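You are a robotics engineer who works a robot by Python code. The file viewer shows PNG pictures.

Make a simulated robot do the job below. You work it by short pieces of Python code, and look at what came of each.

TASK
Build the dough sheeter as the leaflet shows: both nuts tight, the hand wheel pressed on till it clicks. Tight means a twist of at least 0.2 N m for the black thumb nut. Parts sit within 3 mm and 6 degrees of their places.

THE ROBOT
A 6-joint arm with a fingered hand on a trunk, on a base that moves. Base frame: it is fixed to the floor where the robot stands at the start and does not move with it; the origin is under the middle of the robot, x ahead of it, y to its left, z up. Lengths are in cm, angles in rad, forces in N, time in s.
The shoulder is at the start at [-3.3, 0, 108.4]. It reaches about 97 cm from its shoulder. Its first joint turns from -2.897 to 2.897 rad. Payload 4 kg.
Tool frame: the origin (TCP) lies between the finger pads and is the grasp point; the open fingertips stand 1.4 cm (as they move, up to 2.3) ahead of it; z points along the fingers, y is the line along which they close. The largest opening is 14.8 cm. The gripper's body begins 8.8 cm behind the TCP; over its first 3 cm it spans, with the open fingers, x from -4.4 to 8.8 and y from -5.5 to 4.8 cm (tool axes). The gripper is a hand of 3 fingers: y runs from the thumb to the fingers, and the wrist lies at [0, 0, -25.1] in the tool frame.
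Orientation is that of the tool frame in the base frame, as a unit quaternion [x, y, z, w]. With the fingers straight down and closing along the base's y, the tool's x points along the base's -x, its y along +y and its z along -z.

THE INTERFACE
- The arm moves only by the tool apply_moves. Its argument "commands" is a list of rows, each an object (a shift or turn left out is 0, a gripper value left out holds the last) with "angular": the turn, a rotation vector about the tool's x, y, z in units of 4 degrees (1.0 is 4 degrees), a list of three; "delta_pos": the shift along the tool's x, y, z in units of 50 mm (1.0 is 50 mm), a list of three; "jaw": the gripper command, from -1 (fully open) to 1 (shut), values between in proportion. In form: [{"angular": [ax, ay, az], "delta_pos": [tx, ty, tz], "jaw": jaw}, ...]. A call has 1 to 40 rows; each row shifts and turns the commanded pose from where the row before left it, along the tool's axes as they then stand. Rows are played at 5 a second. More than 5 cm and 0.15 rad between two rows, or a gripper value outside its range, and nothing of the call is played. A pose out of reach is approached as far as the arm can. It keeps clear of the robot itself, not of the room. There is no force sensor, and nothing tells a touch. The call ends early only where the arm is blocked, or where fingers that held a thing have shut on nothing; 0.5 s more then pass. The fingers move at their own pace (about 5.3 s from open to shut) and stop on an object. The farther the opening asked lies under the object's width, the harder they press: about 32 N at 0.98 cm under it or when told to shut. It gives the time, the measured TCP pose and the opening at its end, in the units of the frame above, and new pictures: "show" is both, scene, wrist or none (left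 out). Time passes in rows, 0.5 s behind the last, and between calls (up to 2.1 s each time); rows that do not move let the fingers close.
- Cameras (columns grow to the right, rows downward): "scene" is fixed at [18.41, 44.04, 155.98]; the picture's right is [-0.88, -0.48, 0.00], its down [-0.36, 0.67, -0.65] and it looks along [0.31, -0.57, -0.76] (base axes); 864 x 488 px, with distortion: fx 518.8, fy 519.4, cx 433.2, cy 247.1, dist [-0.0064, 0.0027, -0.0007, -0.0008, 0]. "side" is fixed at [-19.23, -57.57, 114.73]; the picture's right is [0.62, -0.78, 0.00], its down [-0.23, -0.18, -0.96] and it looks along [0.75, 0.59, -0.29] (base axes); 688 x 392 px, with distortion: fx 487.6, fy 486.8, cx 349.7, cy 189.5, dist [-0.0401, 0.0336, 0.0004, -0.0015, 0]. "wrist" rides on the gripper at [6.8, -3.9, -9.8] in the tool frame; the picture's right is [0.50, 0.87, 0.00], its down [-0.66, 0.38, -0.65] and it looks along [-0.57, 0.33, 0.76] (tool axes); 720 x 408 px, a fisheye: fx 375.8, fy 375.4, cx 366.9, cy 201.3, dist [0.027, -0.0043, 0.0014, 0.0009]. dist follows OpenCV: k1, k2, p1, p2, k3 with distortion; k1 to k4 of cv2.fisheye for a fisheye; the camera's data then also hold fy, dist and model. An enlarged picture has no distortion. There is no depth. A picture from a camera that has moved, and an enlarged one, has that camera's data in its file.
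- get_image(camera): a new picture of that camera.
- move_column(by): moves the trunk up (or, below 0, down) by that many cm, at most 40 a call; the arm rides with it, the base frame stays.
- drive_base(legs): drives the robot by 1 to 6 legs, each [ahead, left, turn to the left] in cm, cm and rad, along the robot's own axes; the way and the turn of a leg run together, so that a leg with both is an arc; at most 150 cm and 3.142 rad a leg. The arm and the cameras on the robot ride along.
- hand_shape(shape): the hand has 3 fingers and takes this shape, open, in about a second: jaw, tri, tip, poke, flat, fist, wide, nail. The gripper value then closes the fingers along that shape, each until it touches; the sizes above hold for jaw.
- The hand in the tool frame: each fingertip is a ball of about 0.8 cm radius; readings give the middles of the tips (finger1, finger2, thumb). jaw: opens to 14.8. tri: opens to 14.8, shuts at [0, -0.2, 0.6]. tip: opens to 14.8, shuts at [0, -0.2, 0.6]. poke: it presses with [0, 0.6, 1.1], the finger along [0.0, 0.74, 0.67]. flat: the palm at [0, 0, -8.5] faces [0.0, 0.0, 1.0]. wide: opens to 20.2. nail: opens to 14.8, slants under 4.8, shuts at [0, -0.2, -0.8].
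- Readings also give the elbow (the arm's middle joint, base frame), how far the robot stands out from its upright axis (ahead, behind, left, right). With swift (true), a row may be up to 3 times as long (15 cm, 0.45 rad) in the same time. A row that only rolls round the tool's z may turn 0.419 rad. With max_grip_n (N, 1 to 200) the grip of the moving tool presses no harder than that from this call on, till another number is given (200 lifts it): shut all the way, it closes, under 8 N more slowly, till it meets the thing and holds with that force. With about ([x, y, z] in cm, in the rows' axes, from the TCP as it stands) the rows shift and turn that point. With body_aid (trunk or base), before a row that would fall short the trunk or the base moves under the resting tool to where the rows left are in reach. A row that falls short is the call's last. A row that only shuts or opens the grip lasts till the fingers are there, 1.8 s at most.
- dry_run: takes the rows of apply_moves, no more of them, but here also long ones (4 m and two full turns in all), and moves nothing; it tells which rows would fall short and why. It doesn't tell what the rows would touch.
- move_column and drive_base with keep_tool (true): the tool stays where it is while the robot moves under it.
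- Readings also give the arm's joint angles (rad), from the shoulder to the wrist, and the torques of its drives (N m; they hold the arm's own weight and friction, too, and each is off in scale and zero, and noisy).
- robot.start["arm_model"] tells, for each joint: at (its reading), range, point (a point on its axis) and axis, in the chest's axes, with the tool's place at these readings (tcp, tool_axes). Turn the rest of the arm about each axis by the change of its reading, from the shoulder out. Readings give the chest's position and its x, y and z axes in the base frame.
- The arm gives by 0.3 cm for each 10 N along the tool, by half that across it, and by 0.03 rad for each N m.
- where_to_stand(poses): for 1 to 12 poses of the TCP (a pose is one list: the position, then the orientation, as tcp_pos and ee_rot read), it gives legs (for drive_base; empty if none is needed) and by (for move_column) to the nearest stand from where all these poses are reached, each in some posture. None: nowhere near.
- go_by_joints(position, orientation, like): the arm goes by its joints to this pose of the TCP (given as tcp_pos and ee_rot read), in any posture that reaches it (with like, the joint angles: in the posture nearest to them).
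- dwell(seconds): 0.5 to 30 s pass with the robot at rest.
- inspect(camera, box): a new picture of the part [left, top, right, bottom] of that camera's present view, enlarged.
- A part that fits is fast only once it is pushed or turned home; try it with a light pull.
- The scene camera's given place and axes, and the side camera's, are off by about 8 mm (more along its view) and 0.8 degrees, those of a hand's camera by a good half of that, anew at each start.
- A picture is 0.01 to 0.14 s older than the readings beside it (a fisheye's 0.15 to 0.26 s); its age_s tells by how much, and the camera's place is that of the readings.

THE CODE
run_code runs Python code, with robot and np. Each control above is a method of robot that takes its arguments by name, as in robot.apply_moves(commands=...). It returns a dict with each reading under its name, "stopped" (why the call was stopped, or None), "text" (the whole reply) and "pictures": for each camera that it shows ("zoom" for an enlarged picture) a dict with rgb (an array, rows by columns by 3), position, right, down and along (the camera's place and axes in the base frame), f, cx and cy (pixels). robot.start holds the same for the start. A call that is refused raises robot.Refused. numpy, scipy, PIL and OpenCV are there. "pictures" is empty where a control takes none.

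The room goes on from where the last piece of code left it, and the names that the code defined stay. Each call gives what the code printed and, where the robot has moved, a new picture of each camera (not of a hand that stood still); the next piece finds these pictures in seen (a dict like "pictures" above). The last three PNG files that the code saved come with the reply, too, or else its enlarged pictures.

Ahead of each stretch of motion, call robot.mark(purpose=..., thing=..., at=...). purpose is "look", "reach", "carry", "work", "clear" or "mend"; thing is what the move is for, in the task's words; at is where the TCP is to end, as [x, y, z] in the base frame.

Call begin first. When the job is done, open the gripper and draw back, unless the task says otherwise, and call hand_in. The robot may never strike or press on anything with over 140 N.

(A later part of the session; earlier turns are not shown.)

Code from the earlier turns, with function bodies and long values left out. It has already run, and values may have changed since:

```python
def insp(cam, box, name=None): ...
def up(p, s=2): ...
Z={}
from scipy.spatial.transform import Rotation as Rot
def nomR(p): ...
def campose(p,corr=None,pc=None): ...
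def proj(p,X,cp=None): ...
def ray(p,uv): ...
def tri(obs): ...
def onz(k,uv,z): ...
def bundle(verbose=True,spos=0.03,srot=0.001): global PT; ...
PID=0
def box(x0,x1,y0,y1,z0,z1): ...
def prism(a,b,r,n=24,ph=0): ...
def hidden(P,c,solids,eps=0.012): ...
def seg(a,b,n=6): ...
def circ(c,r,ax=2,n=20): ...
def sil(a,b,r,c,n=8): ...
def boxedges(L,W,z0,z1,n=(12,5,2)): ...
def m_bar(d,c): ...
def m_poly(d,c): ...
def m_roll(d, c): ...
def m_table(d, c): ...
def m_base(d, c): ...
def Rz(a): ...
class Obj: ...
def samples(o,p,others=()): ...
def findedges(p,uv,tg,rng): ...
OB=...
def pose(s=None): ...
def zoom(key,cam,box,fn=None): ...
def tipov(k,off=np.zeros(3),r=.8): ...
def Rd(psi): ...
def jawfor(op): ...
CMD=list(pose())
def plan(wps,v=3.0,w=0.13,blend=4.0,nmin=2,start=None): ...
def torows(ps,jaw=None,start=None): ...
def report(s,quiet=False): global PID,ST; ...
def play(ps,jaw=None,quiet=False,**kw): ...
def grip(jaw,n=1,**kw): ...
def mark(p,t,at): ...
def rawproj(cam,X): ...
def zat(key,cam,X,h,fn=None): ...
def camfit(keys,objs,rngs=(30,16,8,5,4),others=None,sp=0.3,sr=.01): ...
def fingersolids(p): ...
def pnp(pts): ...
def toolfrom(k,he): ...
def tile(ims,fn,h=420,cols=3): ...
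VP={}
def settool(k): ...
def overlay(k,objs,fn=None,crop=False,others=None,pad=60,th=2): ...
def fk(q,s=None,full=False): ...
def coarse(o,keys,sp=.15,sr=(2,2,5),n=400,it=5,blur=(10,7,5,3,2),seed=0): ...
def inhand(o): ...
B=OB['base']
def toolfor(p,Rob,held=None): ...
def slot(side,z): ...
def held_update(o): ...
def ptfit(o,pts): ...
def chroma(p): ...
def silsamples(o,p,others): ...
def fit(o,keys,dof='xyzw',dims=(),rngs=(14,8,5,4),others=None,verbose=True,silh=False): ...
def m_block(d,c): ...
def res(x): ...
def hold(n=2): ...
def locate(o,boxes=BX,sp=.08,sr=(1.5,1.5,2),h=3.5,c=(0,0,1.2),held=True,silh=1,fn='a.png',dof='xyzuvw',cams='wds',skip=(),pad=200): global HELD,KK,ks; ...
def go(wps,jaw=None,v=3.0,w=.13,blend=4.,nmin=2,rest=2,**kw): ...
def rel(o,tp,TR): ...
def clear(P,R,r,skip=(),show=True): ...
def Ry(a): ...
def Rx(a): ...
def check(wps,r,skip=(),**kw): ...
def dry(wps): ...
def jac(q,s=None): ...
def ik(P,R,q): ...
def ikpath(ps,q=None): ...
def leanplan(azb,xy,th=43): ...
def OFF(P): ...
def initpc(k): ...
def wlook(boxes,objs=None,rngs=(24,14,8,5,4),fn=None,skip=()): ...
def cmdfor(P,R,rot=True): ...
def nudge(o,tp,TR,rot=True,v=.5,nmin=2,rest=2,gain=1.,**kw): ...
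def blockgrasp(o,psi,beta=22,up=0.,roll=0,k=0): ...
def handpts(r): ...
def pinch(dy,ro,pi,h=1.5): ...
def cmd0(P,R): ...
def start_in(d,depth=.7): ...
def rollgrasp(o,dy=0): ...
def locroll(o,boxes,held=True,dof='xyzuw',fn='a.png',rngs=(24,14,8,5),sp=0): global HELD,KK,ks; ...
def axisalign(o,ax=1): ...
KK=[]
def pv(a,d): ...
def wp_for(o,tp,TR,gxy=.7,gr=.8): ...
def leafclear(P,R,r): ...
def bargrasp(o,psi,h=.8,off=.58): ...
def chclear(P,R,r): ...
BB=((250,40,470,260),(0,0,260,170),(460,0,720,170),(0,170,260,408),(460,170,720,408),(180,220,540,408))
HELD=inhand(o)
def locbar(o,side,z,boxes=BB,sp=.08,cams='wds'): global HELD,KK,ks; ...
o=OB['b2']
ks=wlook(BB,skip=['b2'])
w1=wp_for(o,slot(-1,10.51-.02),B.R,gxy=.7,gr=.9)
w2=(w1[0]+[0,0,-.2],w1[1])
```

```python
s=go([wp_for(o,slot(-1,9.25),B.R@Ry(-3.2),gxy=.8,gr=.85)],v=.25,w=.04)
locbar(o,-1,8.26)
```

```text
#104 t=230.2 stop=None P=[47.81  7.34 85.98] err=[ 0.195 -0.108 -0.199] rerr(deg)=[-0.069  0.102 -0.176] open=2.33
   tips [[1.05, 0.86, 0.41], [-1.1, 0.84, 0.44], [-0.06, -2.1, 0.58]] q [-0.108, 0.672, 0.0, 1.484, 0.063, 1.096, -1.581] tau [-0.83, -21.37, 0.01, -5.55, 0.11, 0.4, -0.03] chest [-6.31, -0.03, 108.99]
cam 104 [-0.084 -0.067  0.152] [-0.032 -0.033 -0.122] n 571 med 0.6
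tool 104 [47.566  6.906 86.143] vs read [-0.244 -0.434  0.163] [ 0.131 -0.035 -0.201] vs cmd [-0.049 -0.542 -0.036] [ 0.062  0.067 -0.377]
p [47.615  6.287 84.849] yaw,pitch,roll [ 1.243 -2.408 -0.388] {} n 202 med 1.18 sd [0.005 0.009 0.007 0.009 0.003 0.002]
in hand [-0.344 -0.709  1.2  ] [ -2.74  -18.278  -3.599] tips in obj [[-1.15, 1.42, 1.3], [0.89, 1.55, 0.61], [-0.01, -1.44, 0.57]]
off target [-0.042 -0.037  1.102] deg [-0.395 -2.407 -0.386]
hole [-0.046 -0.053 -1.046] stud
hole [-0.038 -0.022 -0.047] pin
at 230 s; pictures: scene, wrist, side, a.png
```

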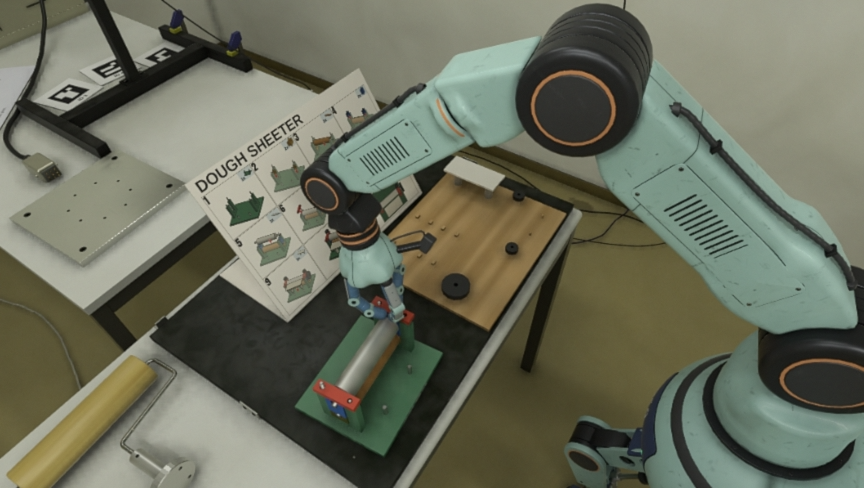

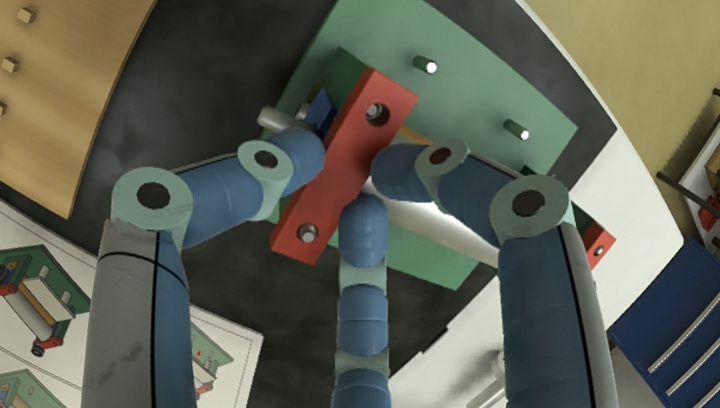

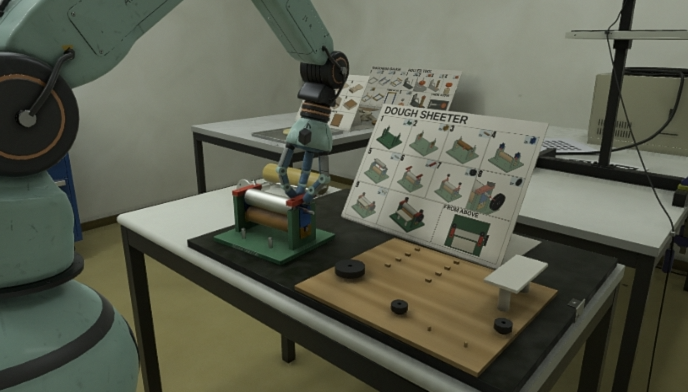

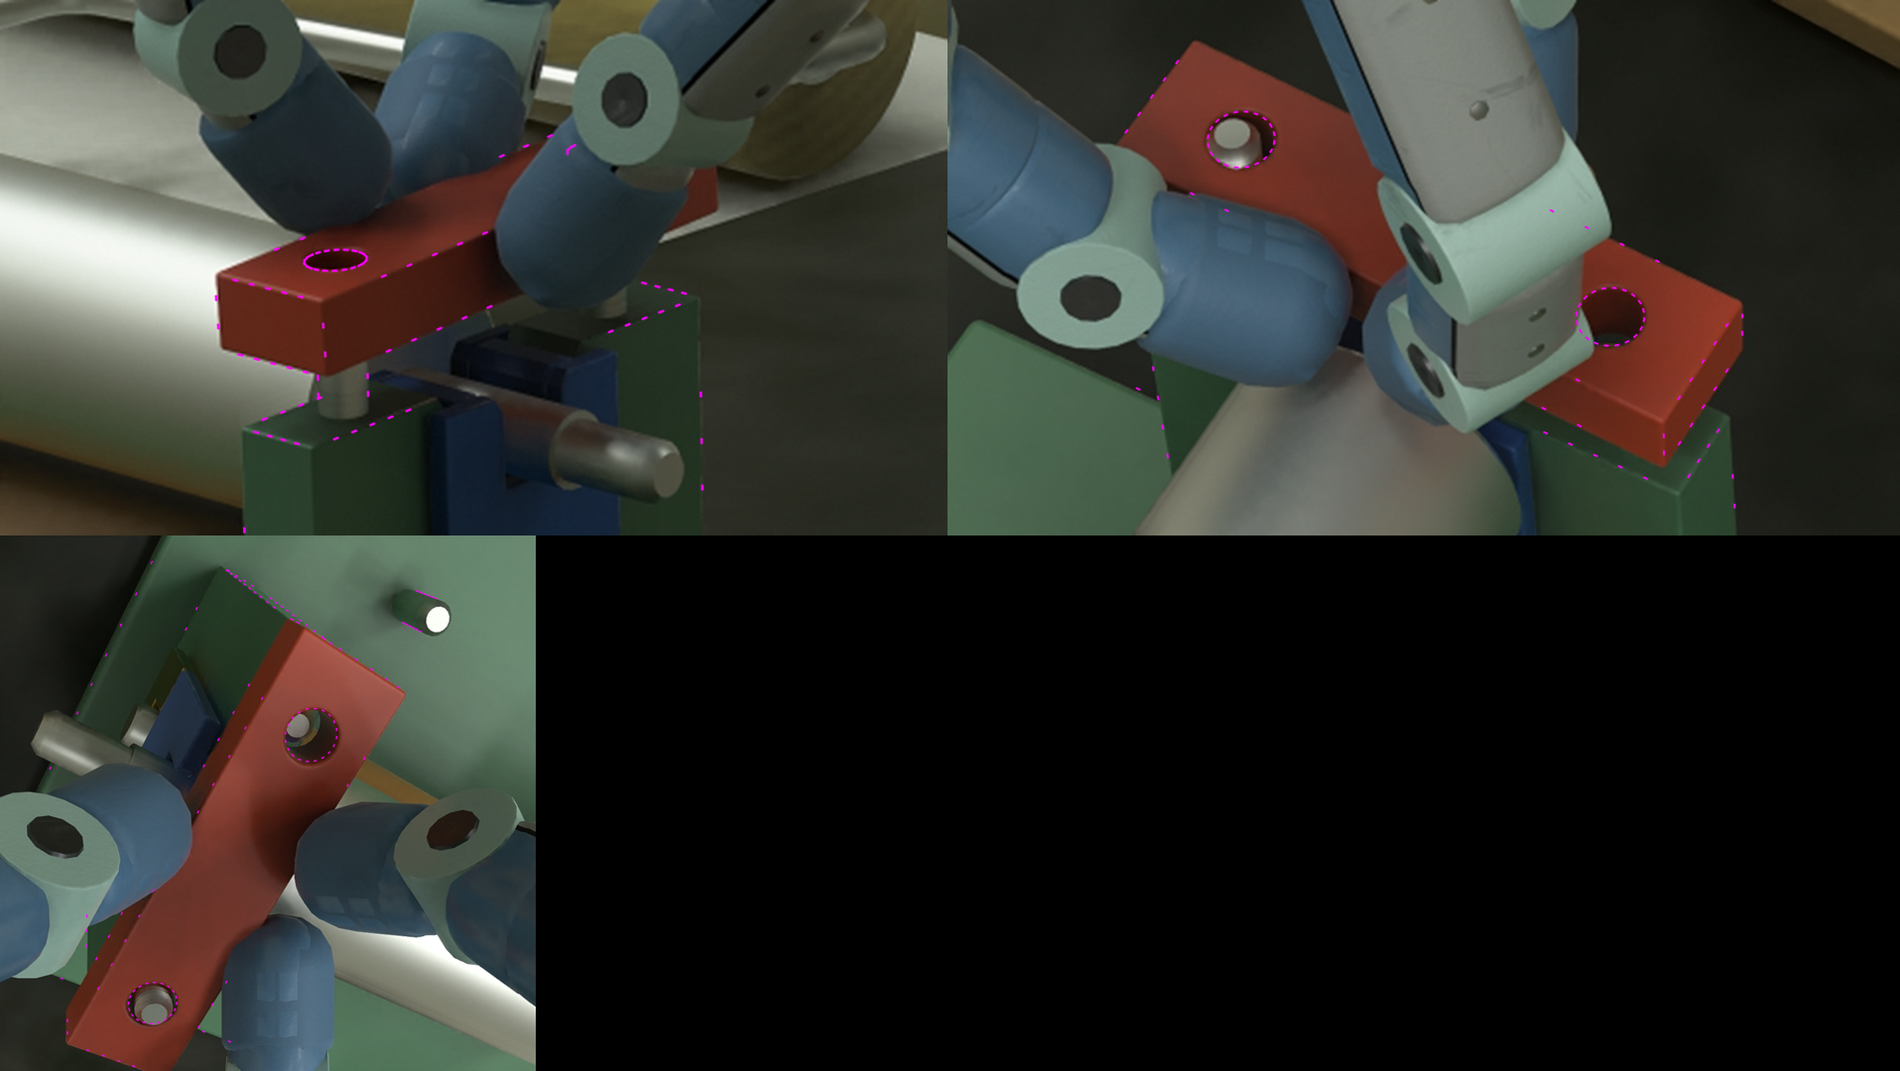

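```python
s=go([(CMD[0]+[.02,.02,-.25],None)],v=.25,rest=0)
mark('clear','second red bar',CMD[0]+[0,0,4])
s=play(hold(2),jaw=jawfor(3.9))
o.p=slot(-1,8.27);o.R=B.R.copy()
locate(o,BB,c=(0,0,.3),h=3.5,silh=0,held=False);rel(o,slot(-1,8.26),B.R)
```

```text
#105 t=231.0 stop=None P=[47.72  7.29 85.62] err=[ 0.085 -0.178 -0.309] rerr(deg)=[-0.069  0.102 -0.176] open=2.33
   tips [[1.05, 0.86, 0.41], [-1.1, 0.84, 0.44], [-0.06, -2.1, 0.58]] q [-0.108, 0.675, 0.0, 1.484, 0.063, 1.093, -1.581] tau [-0.81, -21.08, 0.09, -5.7, 0.1, 0.27, -0.08] chest [-6.31, -0.03, 108.99]
#106 t=232.3 stop=None P=[47.72  7.29 85.63] err=[ 0.085 -0.178 -0.299] rerr(deg)=[-0.069  0.102 -0.176] open=3.84
   tips [[2.49, 1.38, 0.61], [-2.3, 1.37, 0.65], [0.08, -2.82, 0.62]] q [-0.108, 0.675, 0.0, 1.484, 0.063, 1.093, -1.581] tau [-0.96, -21.32, -0.13, -5.47, 0.13, 0.3, -0.04] chest [-6.31, -0.03, 108.99]
cam 106 [-0.119 -0.192  0.121] [ 0.086  0.008 -0.061] n 437 med 0.53
tool 106 [47.563  6.9   85.914] vs read [-0.157 -0.39   0.284] [ 0.189  0.015 -0.228] vs cmd [-0.072 -0.568 -0.015] [ 0.12   0.117 -0.403]
p [47.636  6.339 83.78 ] yaw,pitch,roll [ 1.897 -0.295 -0.463] {} n 200 med 1.6 sd [0.007 0.01  0.007 0.009 0.003 0.002]
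in hand [-0.6   -0.712  2.002] [ -2.154 -16.178  -3.892] tips in obj [[-2.65, 1.82, 2.35], [1.93, 2.08, 0.99], [-0.19, -2.23, 1.35]]
off target [-0.02   0.015  0.033] deg [-0.463 -0.296  0.274]
at 232 s; pictures: scene, wrist, side, a.png
```

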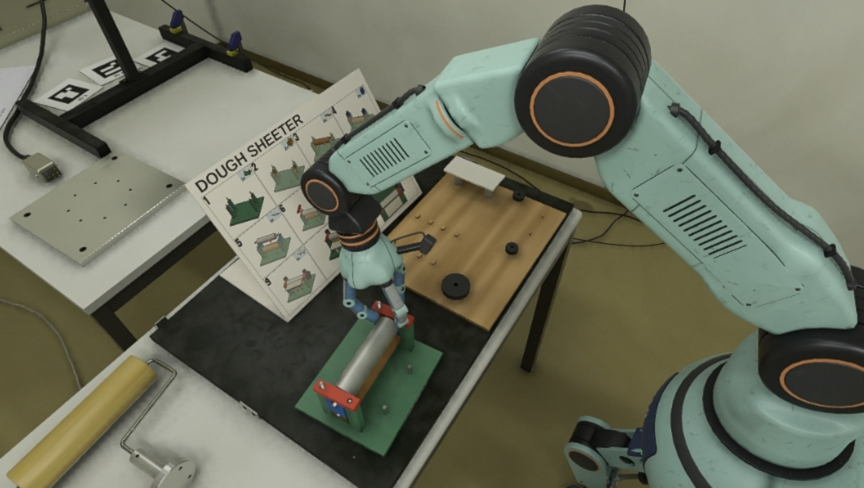

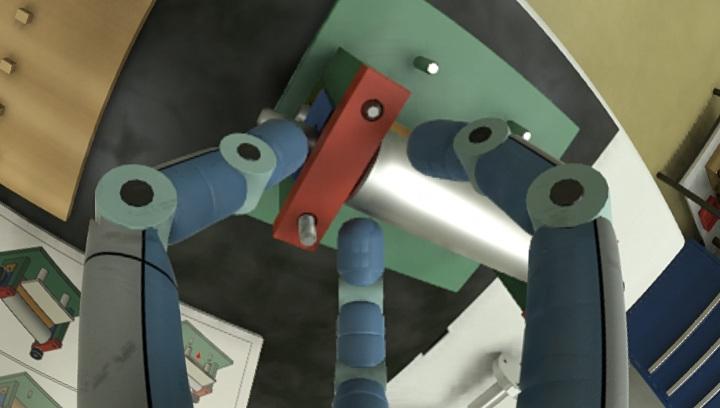

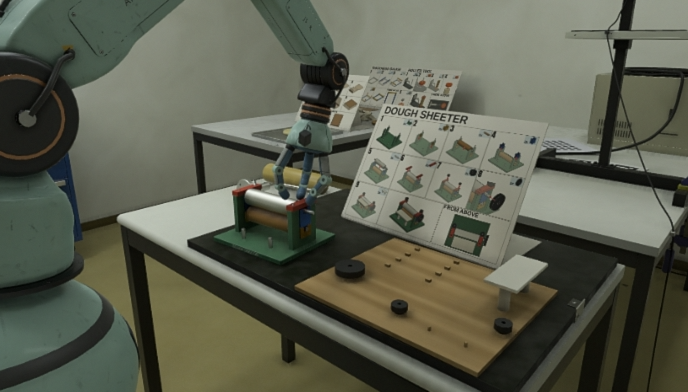

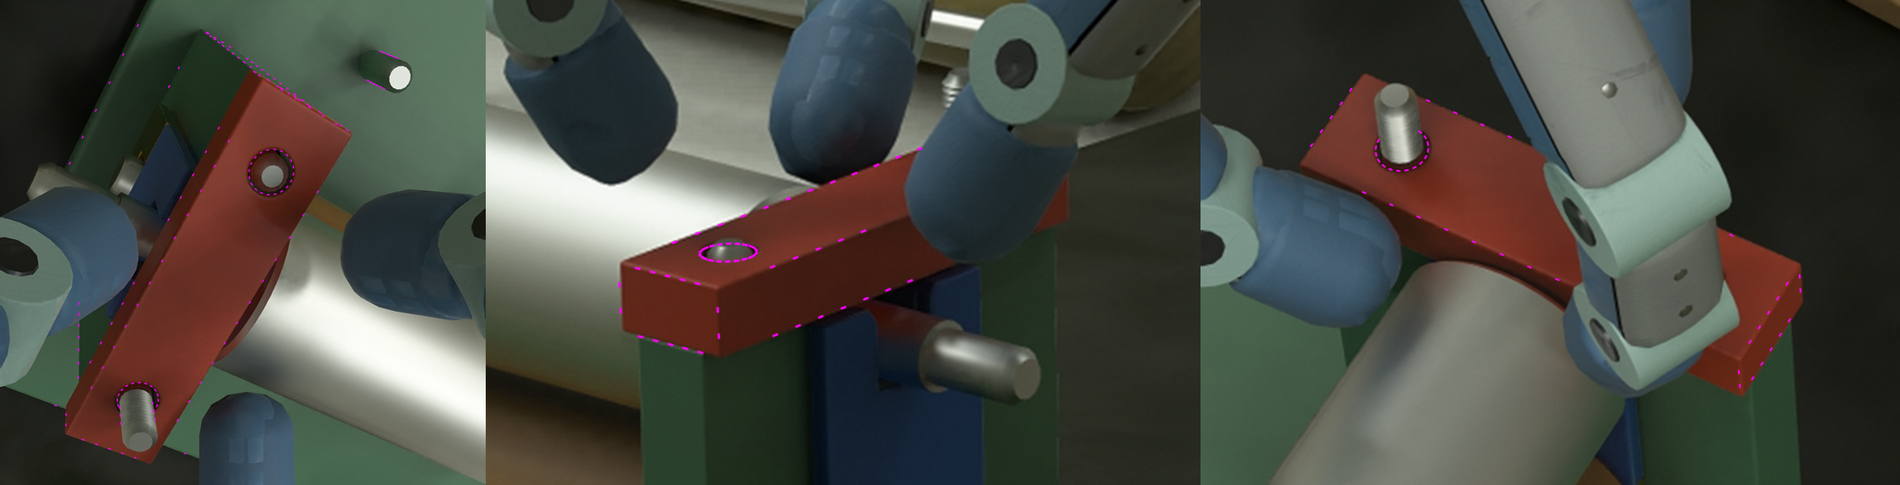

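```python
o.p=slot(-1,8.28)+[-.01,.01,0];o.R=B.R.copy()
def nutpsi(o,near):
    y=o.eul()[0]+18+90;return y+36*round((near-y)/36)
o=OB['n1'];psi=nutpsi(o,0);print(psi,o.eul())
Pg,Rg=o.p+[0,0,1.5],Rd(psi);Pc,Rc=cmd0(Pg,Rg)
print(clear(Pg,Rg,2.75),chclear(Pg,Rg,2.75))
wps=[(CMD[0]+[0,0,4.3],None),(CMD[0]+[-3,-9,4],Rd(0)),(Pc+[0,0,5],Rc),(Pc+[0,0,.6],Rc)]
check(wps,2.75,blend=3)
ps=plan(wps,v=2.6,blend=3);print(len(ps));ikpath(ps)
mark('reach','black thumb nut',Pc)
s=play(ps+[ps[-1]]*2)
BN=((290,80,430,220),)+BB[1:]
locate(o,BN,sp=0,held=False,c=(0,0,.8),h=2.5,dof='xyw',silh=0);print(VP[PID][0]-Pg)
```

```text
11.154072576723827 [-60.846   0.      0.   ]
{'n1': 0.58, 'zmin': 75.19} 2.6
clearance {'u1': 1.04, 'b2': 0.45, 'steel': 0.32, 'base': 1.04, 'zmin': 75.69, 'n1': 0.39}
19
end q [ 0.5   0.65  0.    1.91  0.18  0.44 -2.42] limit margin 0.58 min|q6| 0.44 max step 0.12 err 0.01
#107 t=236.6 stop=None P=[ 38.6  -23.03  76.92] err=[ 0.206 -0.124 -0.221] rerr(deg)=[ 0.13   0.    -0.074] open=3.84
   tips [[2.49, 1.38, 0.61], [-2.44, 1.38, 0.52], [0.08, -2.82, 0.62]] q [0.497, 0.663, 0.0, 1.892, 0.18, 0.449, -2.421] tau [1.25, -19.24, -0.1, -4.1, 0.15, -0.06, -0.05] chest [-6.32, -0.03, 108.99]
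cam 107 [-0.046  0.162  0.265] [-0.109  0.189 -0.091] n 605 med 0.49
tool 107 [ 38.529 -23.179  77.106] vs read [-0.071 -0.149  0.186] [ 0.09   0.208 -0.254] vs cmd [ 0.135 -0.273 -0.035] [ 0.22   0.208 -0.328]
p [ 38.261 -23.011  75.121] yaw,pitch,roll [-60.105   0.      0.   ] {} n 229 med 1.73 sd [0.005 0.005 0.022]
in hand [0.225 0.212 1.987] [-71.101  -0.183   0.135] tips in obj [[-1.83, -1.76, 1.39], [-0.24, 2.9, 1.46], [2.92, -0.84, 1.36]]
[ 0.242 -0.153  0.485]
at 237 s; pictures: scene, wrist, side, a.png
```

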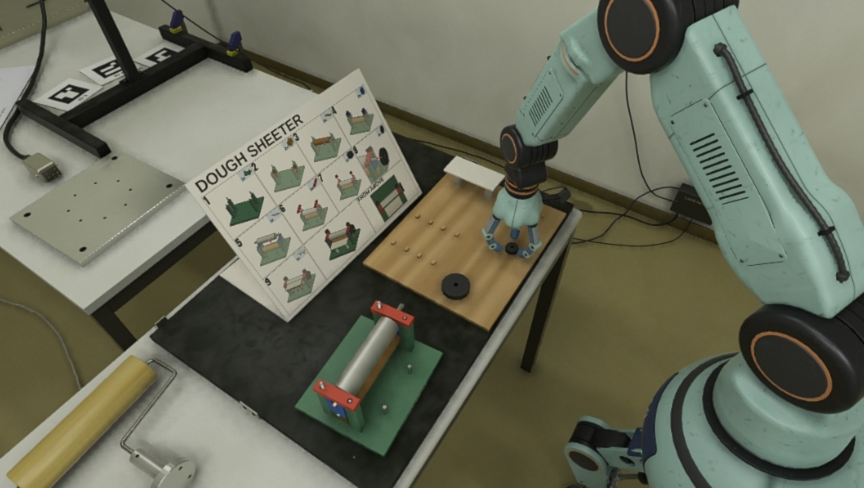

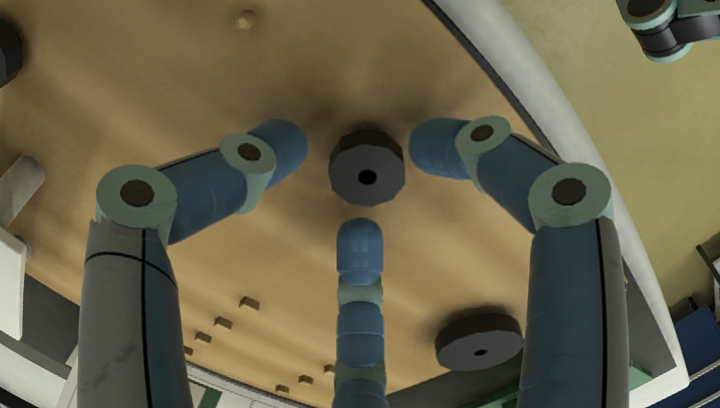

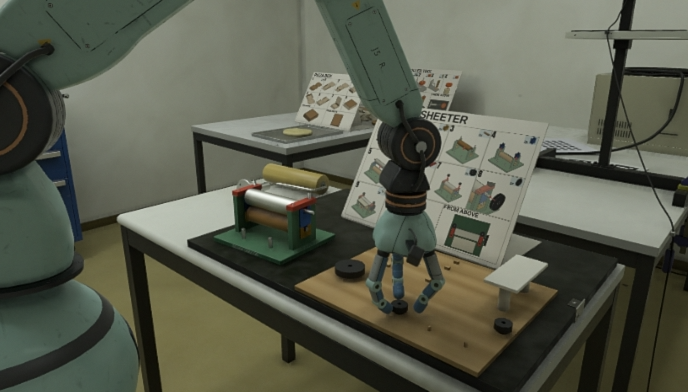

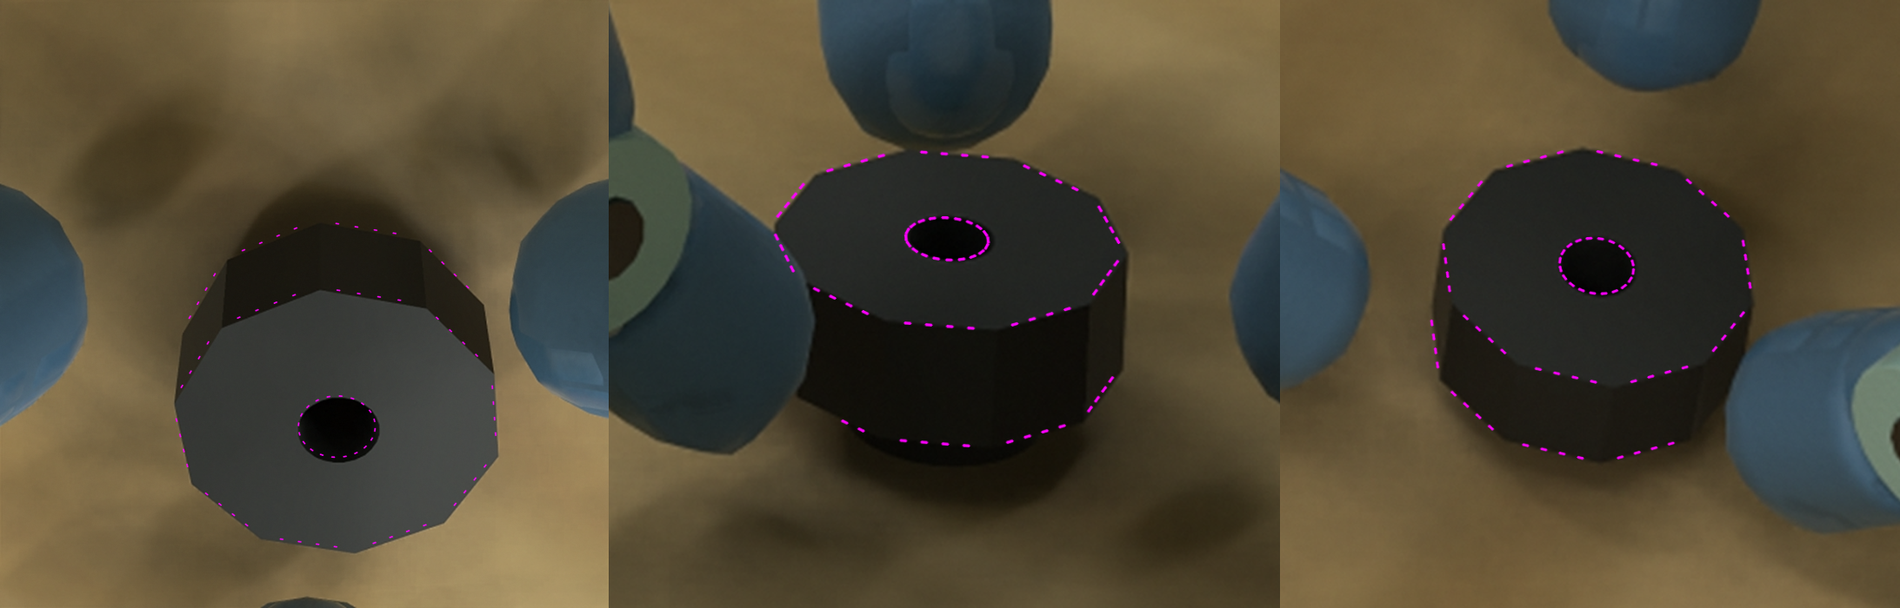

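```python
o.d['hub']=1;o.d['rh']=.85
fit(o,KK,'xyw',dims=('r','R','rh','H','h0'),rngs=(10,6,4));print(o.d)
OB['n2'].d=dict(o.d)
d=o.p+[0,0,1.47]-VP[PID][0]
P=CMD[0]+d*[.8,.8,1]
ps=plan([(P,None)],v=.6);print(len(ps))
s=play(ps+[ps[-1]]*4,jaw=lambda i,n: jawfor(3.9) if i<2 else 1,max_grip_n=8)
STUD=lambda side,z=10.51:B.w([B.d['s']/2,side*B.d['D']/2,z])
mark('carry','black thumb nut',STUD(1,12))
s=go([(P+[0,0,.9],None)],v=.7,rest=2)
o.p=o.p+[0,0,.85]
locate(o,BN,sp=.12,sr=(3,3,3),held=False,c=(0,0,.8),h=2.5,silh=0)
```

```text
p [ 38.262 -22.989  75.121] yaw,pitch,roll [-61.012   0.      0.   ] {'r': 0.329, 'R': 1.343, 'rh': 0.824, 'H': 1.512, 'h0': 0.508} n 242 med 0.53 sd [0.003 0.003 0.01 ]
{'n': 10, 'R': np.float64(1.3434138592941989), 'H': np.float64(1.5122719195258674), 'h0': np.float64(0.5083511698375487), 'r': np.float64(0.32894844532663675), 'rh': np.float64(0.8241506833234006), 'hub': 1}
3
#108 t=238.4 stop=None P=[ 38.4  -22.96  76.26] err=[ 0.22  -0.206 -0.365] rerr(deg)=[ 0.13   0.    -0.074] open=2.12
   tips [[1.67, 0.92, 0.53], [-1.7, 0.99, 0.57], [-0.03, -1.59, 0.63]] q [0.496, 0.672, 0.0, 1.901, 0.185, 0.431, -2.424] tau [0.89, -19.06, 0.07, -4.31, 0.03, 0.0, -0.05] chest [-6.31, -0.03, 108.99]
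#109 t=239.5 stop=None P=[ 38.35 -22.86  77.17] err=[ 0.17  -0.106 -0.355] rerr(deg)=[ 0.13   0.    -0.074] open=2.16
   tips [[1.67, 0.92, 0.53], [-1.7, 0.99, 0.57], [-0.03, -1.59, 0.63]] q [0.497, 0.651, 0.0, 1.906, 0.18, 0.447, -2.421] tau [0.78, -18.56, 0.09, -4.33, -0.03, -0.04, 0.01] chest [-6.31, -0.03, 108.99]
cam 109 [-0.141  0.042  0.168] [-0.125  0.096 -0.102] n 740 med 0.49
tool 109 [ 38.228 -23.117  77.483] vs read [-0.122 -0.257  0.313] [ 0.072  0.151 -0.196] vs cmd [ 0.049 -0.363 -0.042] [ 0.202  0.151 -0.27 ]
p [ 38.24  -22.808  75.975] yaw,pitch,roll [-60.503   0.768   0.221] {} n 170 med 1.32 sd [0.014 0.012 0.008 0.007 0.008 0.022]
in hand [-0.074  0.299  1.508] [-71.556   0.631   0.316] tips in obj [[-1.15, -1.45, 0.97], [-0.15, 1.77, 0.93], [1.77, -0.63, 0.9]]
at 240 s; pictures: scene, wrist, side, a.png
```

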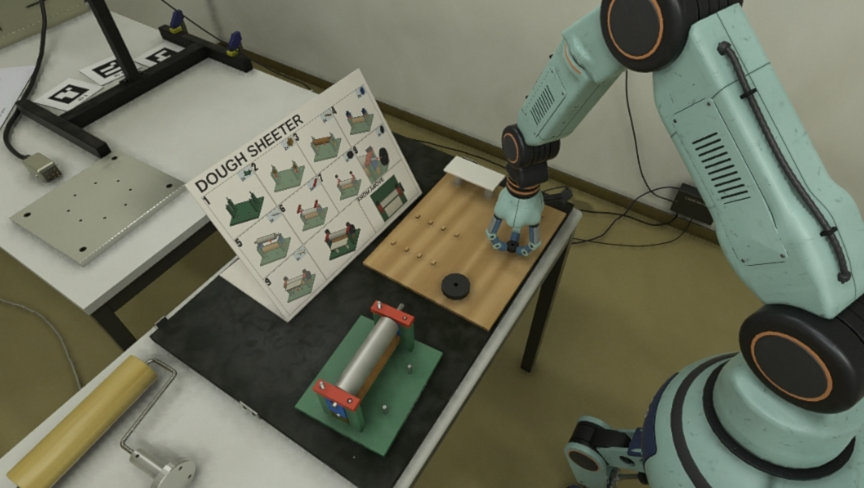

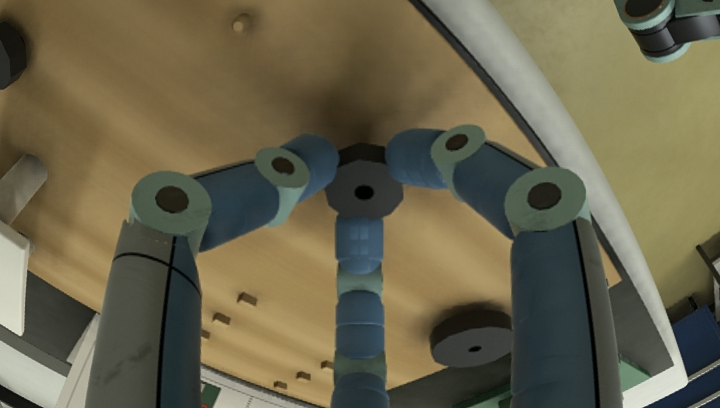

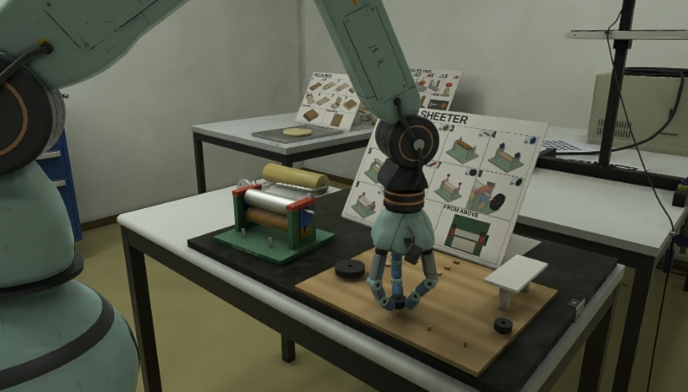

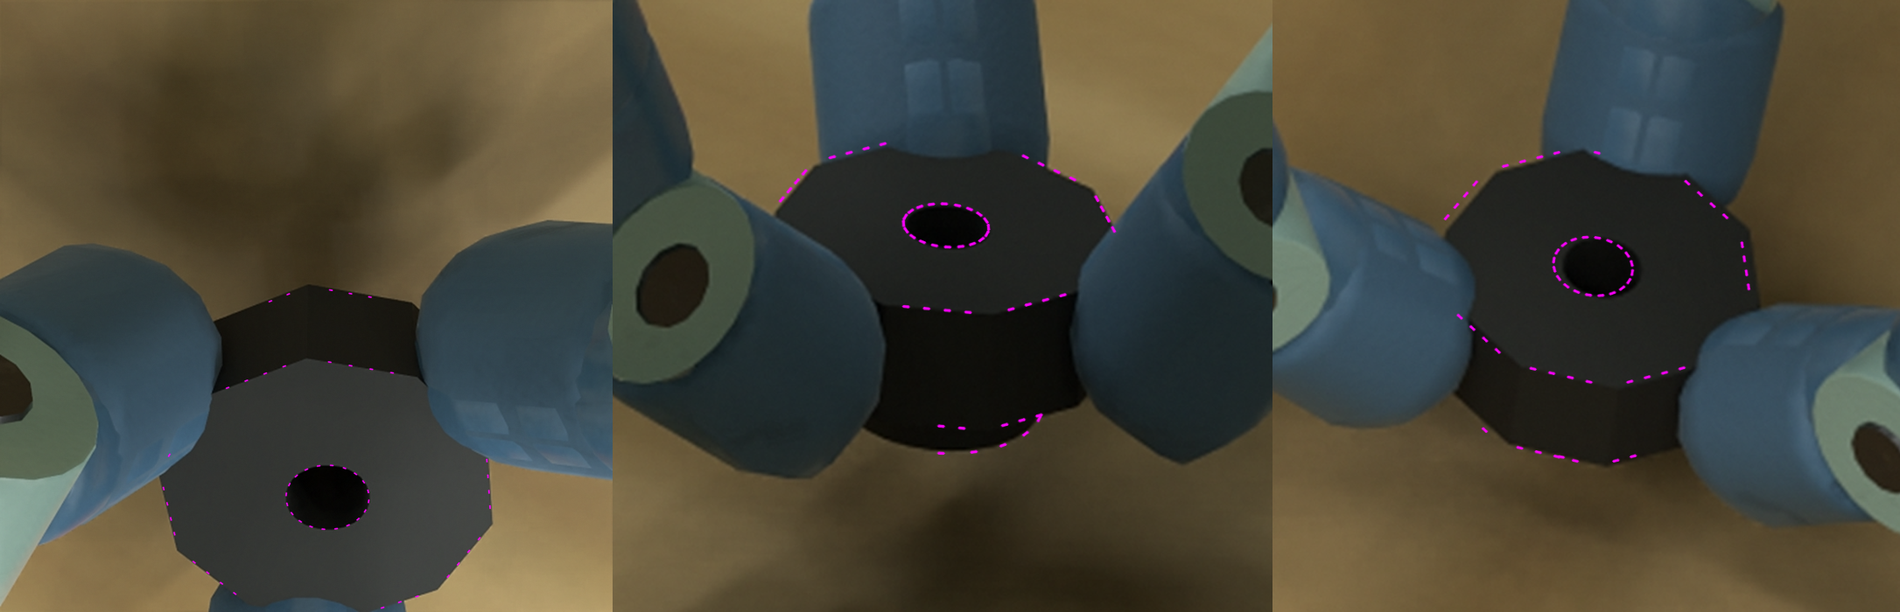

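```python
def upright(o):
    v=np.cross(o.R[:,2],B.R[:,2]);n=np.linalg.norm(v);return Rot.from_rotvec(v/n*np.arcsin(n)).as_matrix()@o.R
def locnut(o,side,sp=.06,cams='wds',held=True,dof='xyzuvw',fn='a.png'):
    global HELD,KK,ks
    ks=wlook(boxes=BN,skip=[n for n in OB if OB[n] is o])
    if held: held_update(o)
    for cam in('side','scene'):
        k=zat('q'+cam,cam,o.w([0,0,0.1]),2.4);Z[k]['tool']=VP[PID]
    KK=[k for k,c_ in zip((ks[0],'qside','qscene'),'wds') if c_ in cams]
    if sp: coarse(o,KK,sp=sp,sr=(1.5,1.5,3))
    fit(o,KK,dof,rngs=(14,8,5,4));HELD=inhand(o);print('nut vs stud top',((o.p-STUD(side))@B.R).round(3),'tilt',np.degrees(o.R[:2,2]).round(2))
    tile([overlay(k,[o,B]) for k in('qside','qscene',ks[0])],fn,540,2)
TR=Rz(25-11.2)@upright(o)
Pt,Rt=toolfor(STUD(1,10.51+.55),TR);Pc,Rc=cmd0(Pt,Rt);Pc=Pc+[-.08,.1,.08]
wps=[(CMD[0]+[0,2,6],None),(np.array([Pc[0]-2.5,1,Pc[2]+1.8]),Rc),(Pc+[0,0,1.6],Rc),(Pc,Rc)]
ps=plan(wps,v=2.4,blend=3);print(len(ps));ikpath(ps)
s=play(ps+[ps[-1]]*2)
locnut(o,1)
```

```text
25
end q [-0.42  0.63  0.    1.5  -0.11  0.87 -1.53] limit margin 0.58 min|q6| 0.45 max step 0.05 err 0.01
#110 t=245.0 stop=None P=[49.81 22.68 87.73] err=[ 0.067  0.161 -0.328] rerr(deg)=[0.246 0.081 0.159] open=2.17
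   tips [[1.64, 0.97, 0.46], [-1.66, 0.83, 0.45], [-0.03, -1.59, 0.63]] q [-0.417, 0.627, 0.0, 1.503, -0.101, 0.866, -1.531] tau [-1.25, -20.31, -0.07, -5.98, 0.04, 0.0, -0.04] chest [-6.32, -0.02, 108.99]
cam 110 [-0.035 -0.34   0.141] [-0.113  0.109  0.11 ] n 153 med 0.63
tool 110 [49.692 21.997 87.893] vs read [-0.118 -0.683  0.163] [-0.061  0.191 -0.144] vs cmd [-0.051 -0.522 -0.165] [0.185 0.272 0.014]
p [49.621 22.252 86.443] yaw,pitch,roll [-47.998  -0.729   0.157] {} n 156 med 0.48 sd [0.01  0.008 0.005 0.005 0.007 0.015]
in hand [-0.052  0.275  1.447] [-73.042  -0.313   0.622] tips in obj [[-1.15, -1.4, 1.01], [-0.06, 1.71, 0.98], [1.78, -0.56, 0.81]]
nut vs stud top [ 0.031 -0.039  0.447] tilt [-0.6   0.44]
at 245 s; pictures: scene, wrist, side, a.png
```

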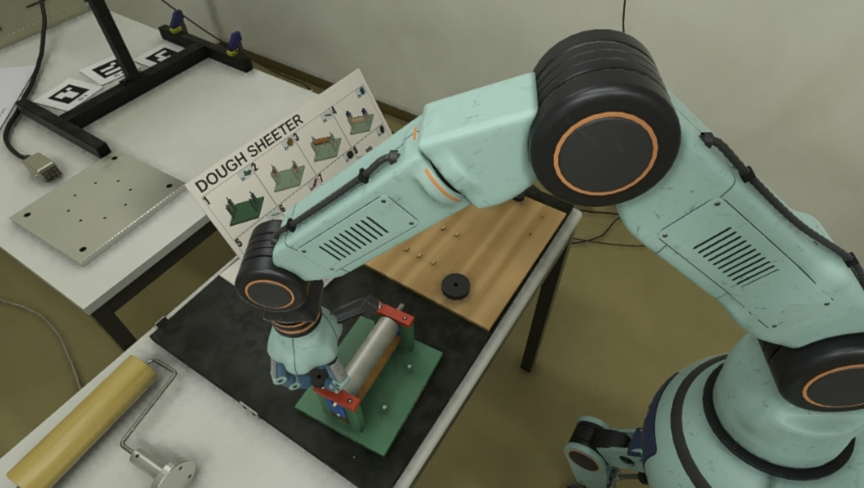

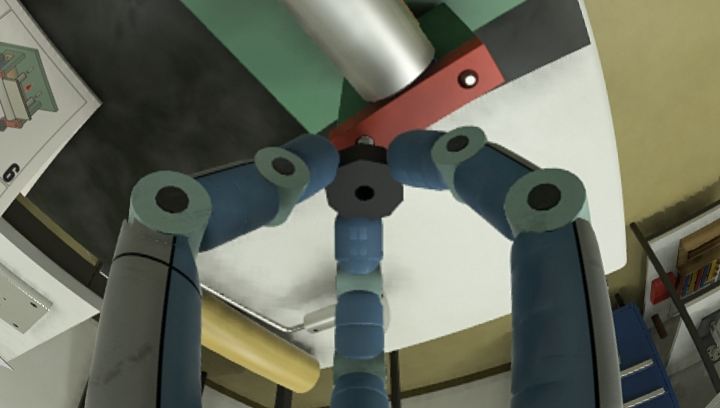

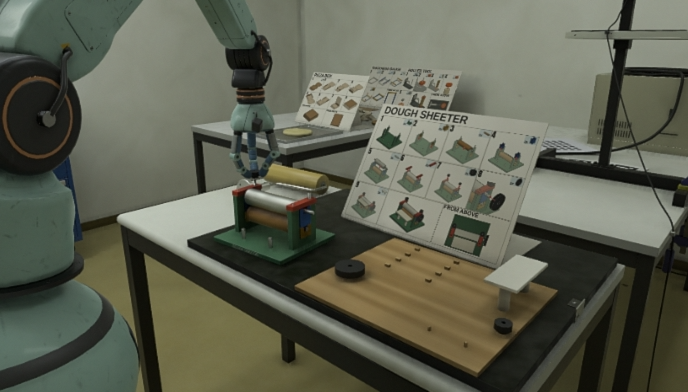

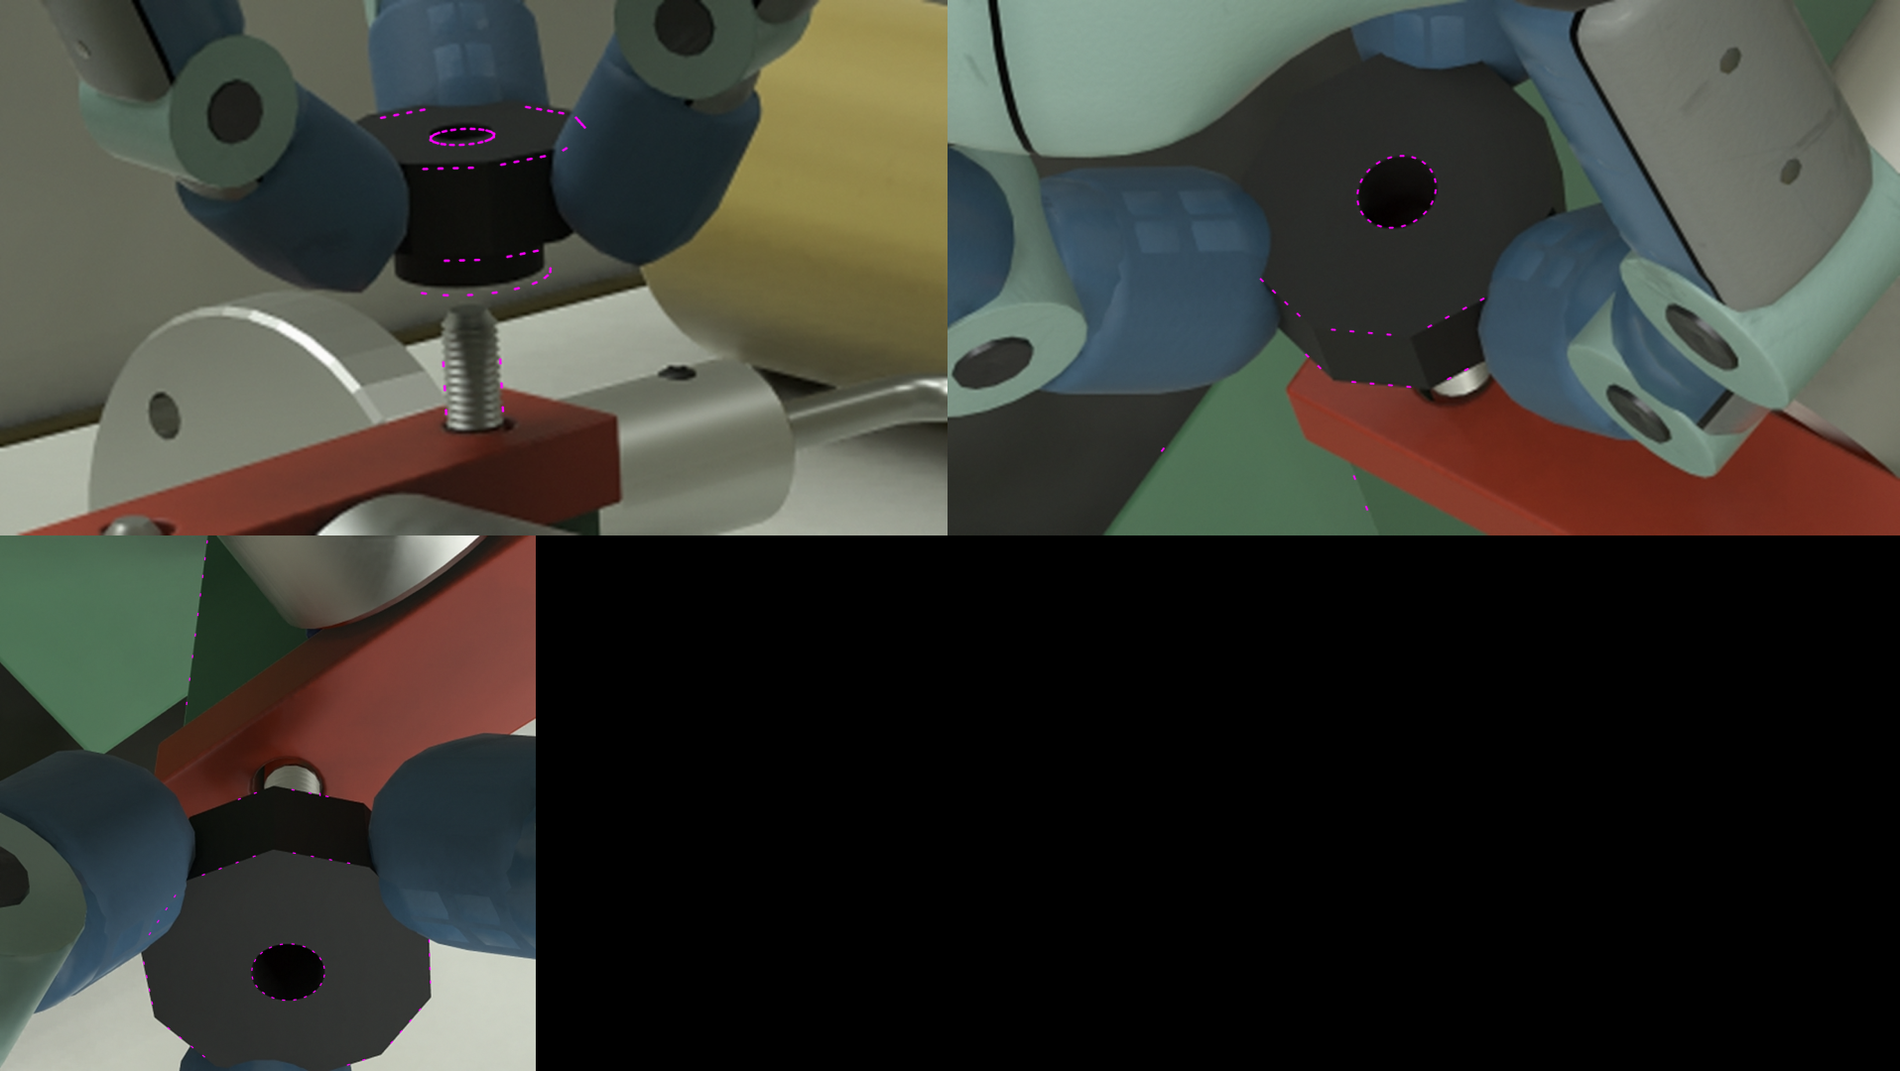

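```python
for n in('n1','n2'): OB[n].d.update(rh=.79,H=1.49,h0=.5)
fit(o,['qside','qscene'],'xyz',rngs=(14,8,5,4));print(((o.p-STUD(1))@B.R).round(3))
d=STUD(1,10.51-.15)-o.p
s=go([(CMD[0]+d*[.7,.7,1],None)],v=.25)
locnut(o,1);fit(o,['qside','qscene'],'xyz',rngs=(14,8,5,4));print(((o.p-STUD(1))@B.R).round(3))
```

```text
p [49.59  22.27  86.518] yaw,pitch,roll [-47.998  -0.729   0.157] {} n 101 med 0.5 sd [0.005 0.004 0.005]
[-0.001 -0.021  0.522]
#111 t=246.5 stop=None P=[49.78 22.42 87.28] err=[ 0.037 -0.113 -0.106] rerr(deg)=[ 0.271 -0.031  0.159] open=2.17
   tips [[1.72, 1.01, 0.56], [-1.73, 0.99, 0.49], [-0.03, -1.59, 0.63]] q [-0.414, 0.634, 0.0, 1.504, -0.101, 0.855, -1.532] tau [-1.88, -20.53, -0.24, -5.85, 0.03, 0.04, -0.03] chest [-6.32, -0.03, 108.99]
cam 111 [ 0.017 -0.14   0.163] [-0.507  0.078 -0.084] n 147 med 0.7
tool 111 [49.757 21.945 87.419] vs read [-0.023 -0.475  0.139] [-0.301  0.215 -0.226] vs cmd [ 0.014 -0.589  0.033] [-0.03   0.185 -0.067]
p [49.659 22.158 86.042] yaw,pitch,roll [-47.383  -0.107  -0.465] {} n 170 med 0.49 sd [0.008 0.008 0.005 0.004 0.005 0.014]
in hand [-0.01   0.253  1.374] [-72.339   0.521   0.087] tips in obj [[-1.25, -1.42, 0.8], [-0.19, 1.86, 0.88], [1.76, -0.54, 0.76]]
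nut vs stud top [ 0.066 -0.134  0.046] tilt [0.27 0.39]
p [49.635 22.14  86.051] yaw,pitch,roll [-47.383  -0.107  -0.465] {} n 107 med 0.49 sd [0.005 0.005 0.005]
[ 0.041 -0.151  0.054]
at 247 s; pictures: scene, wrist, side, a.png
```

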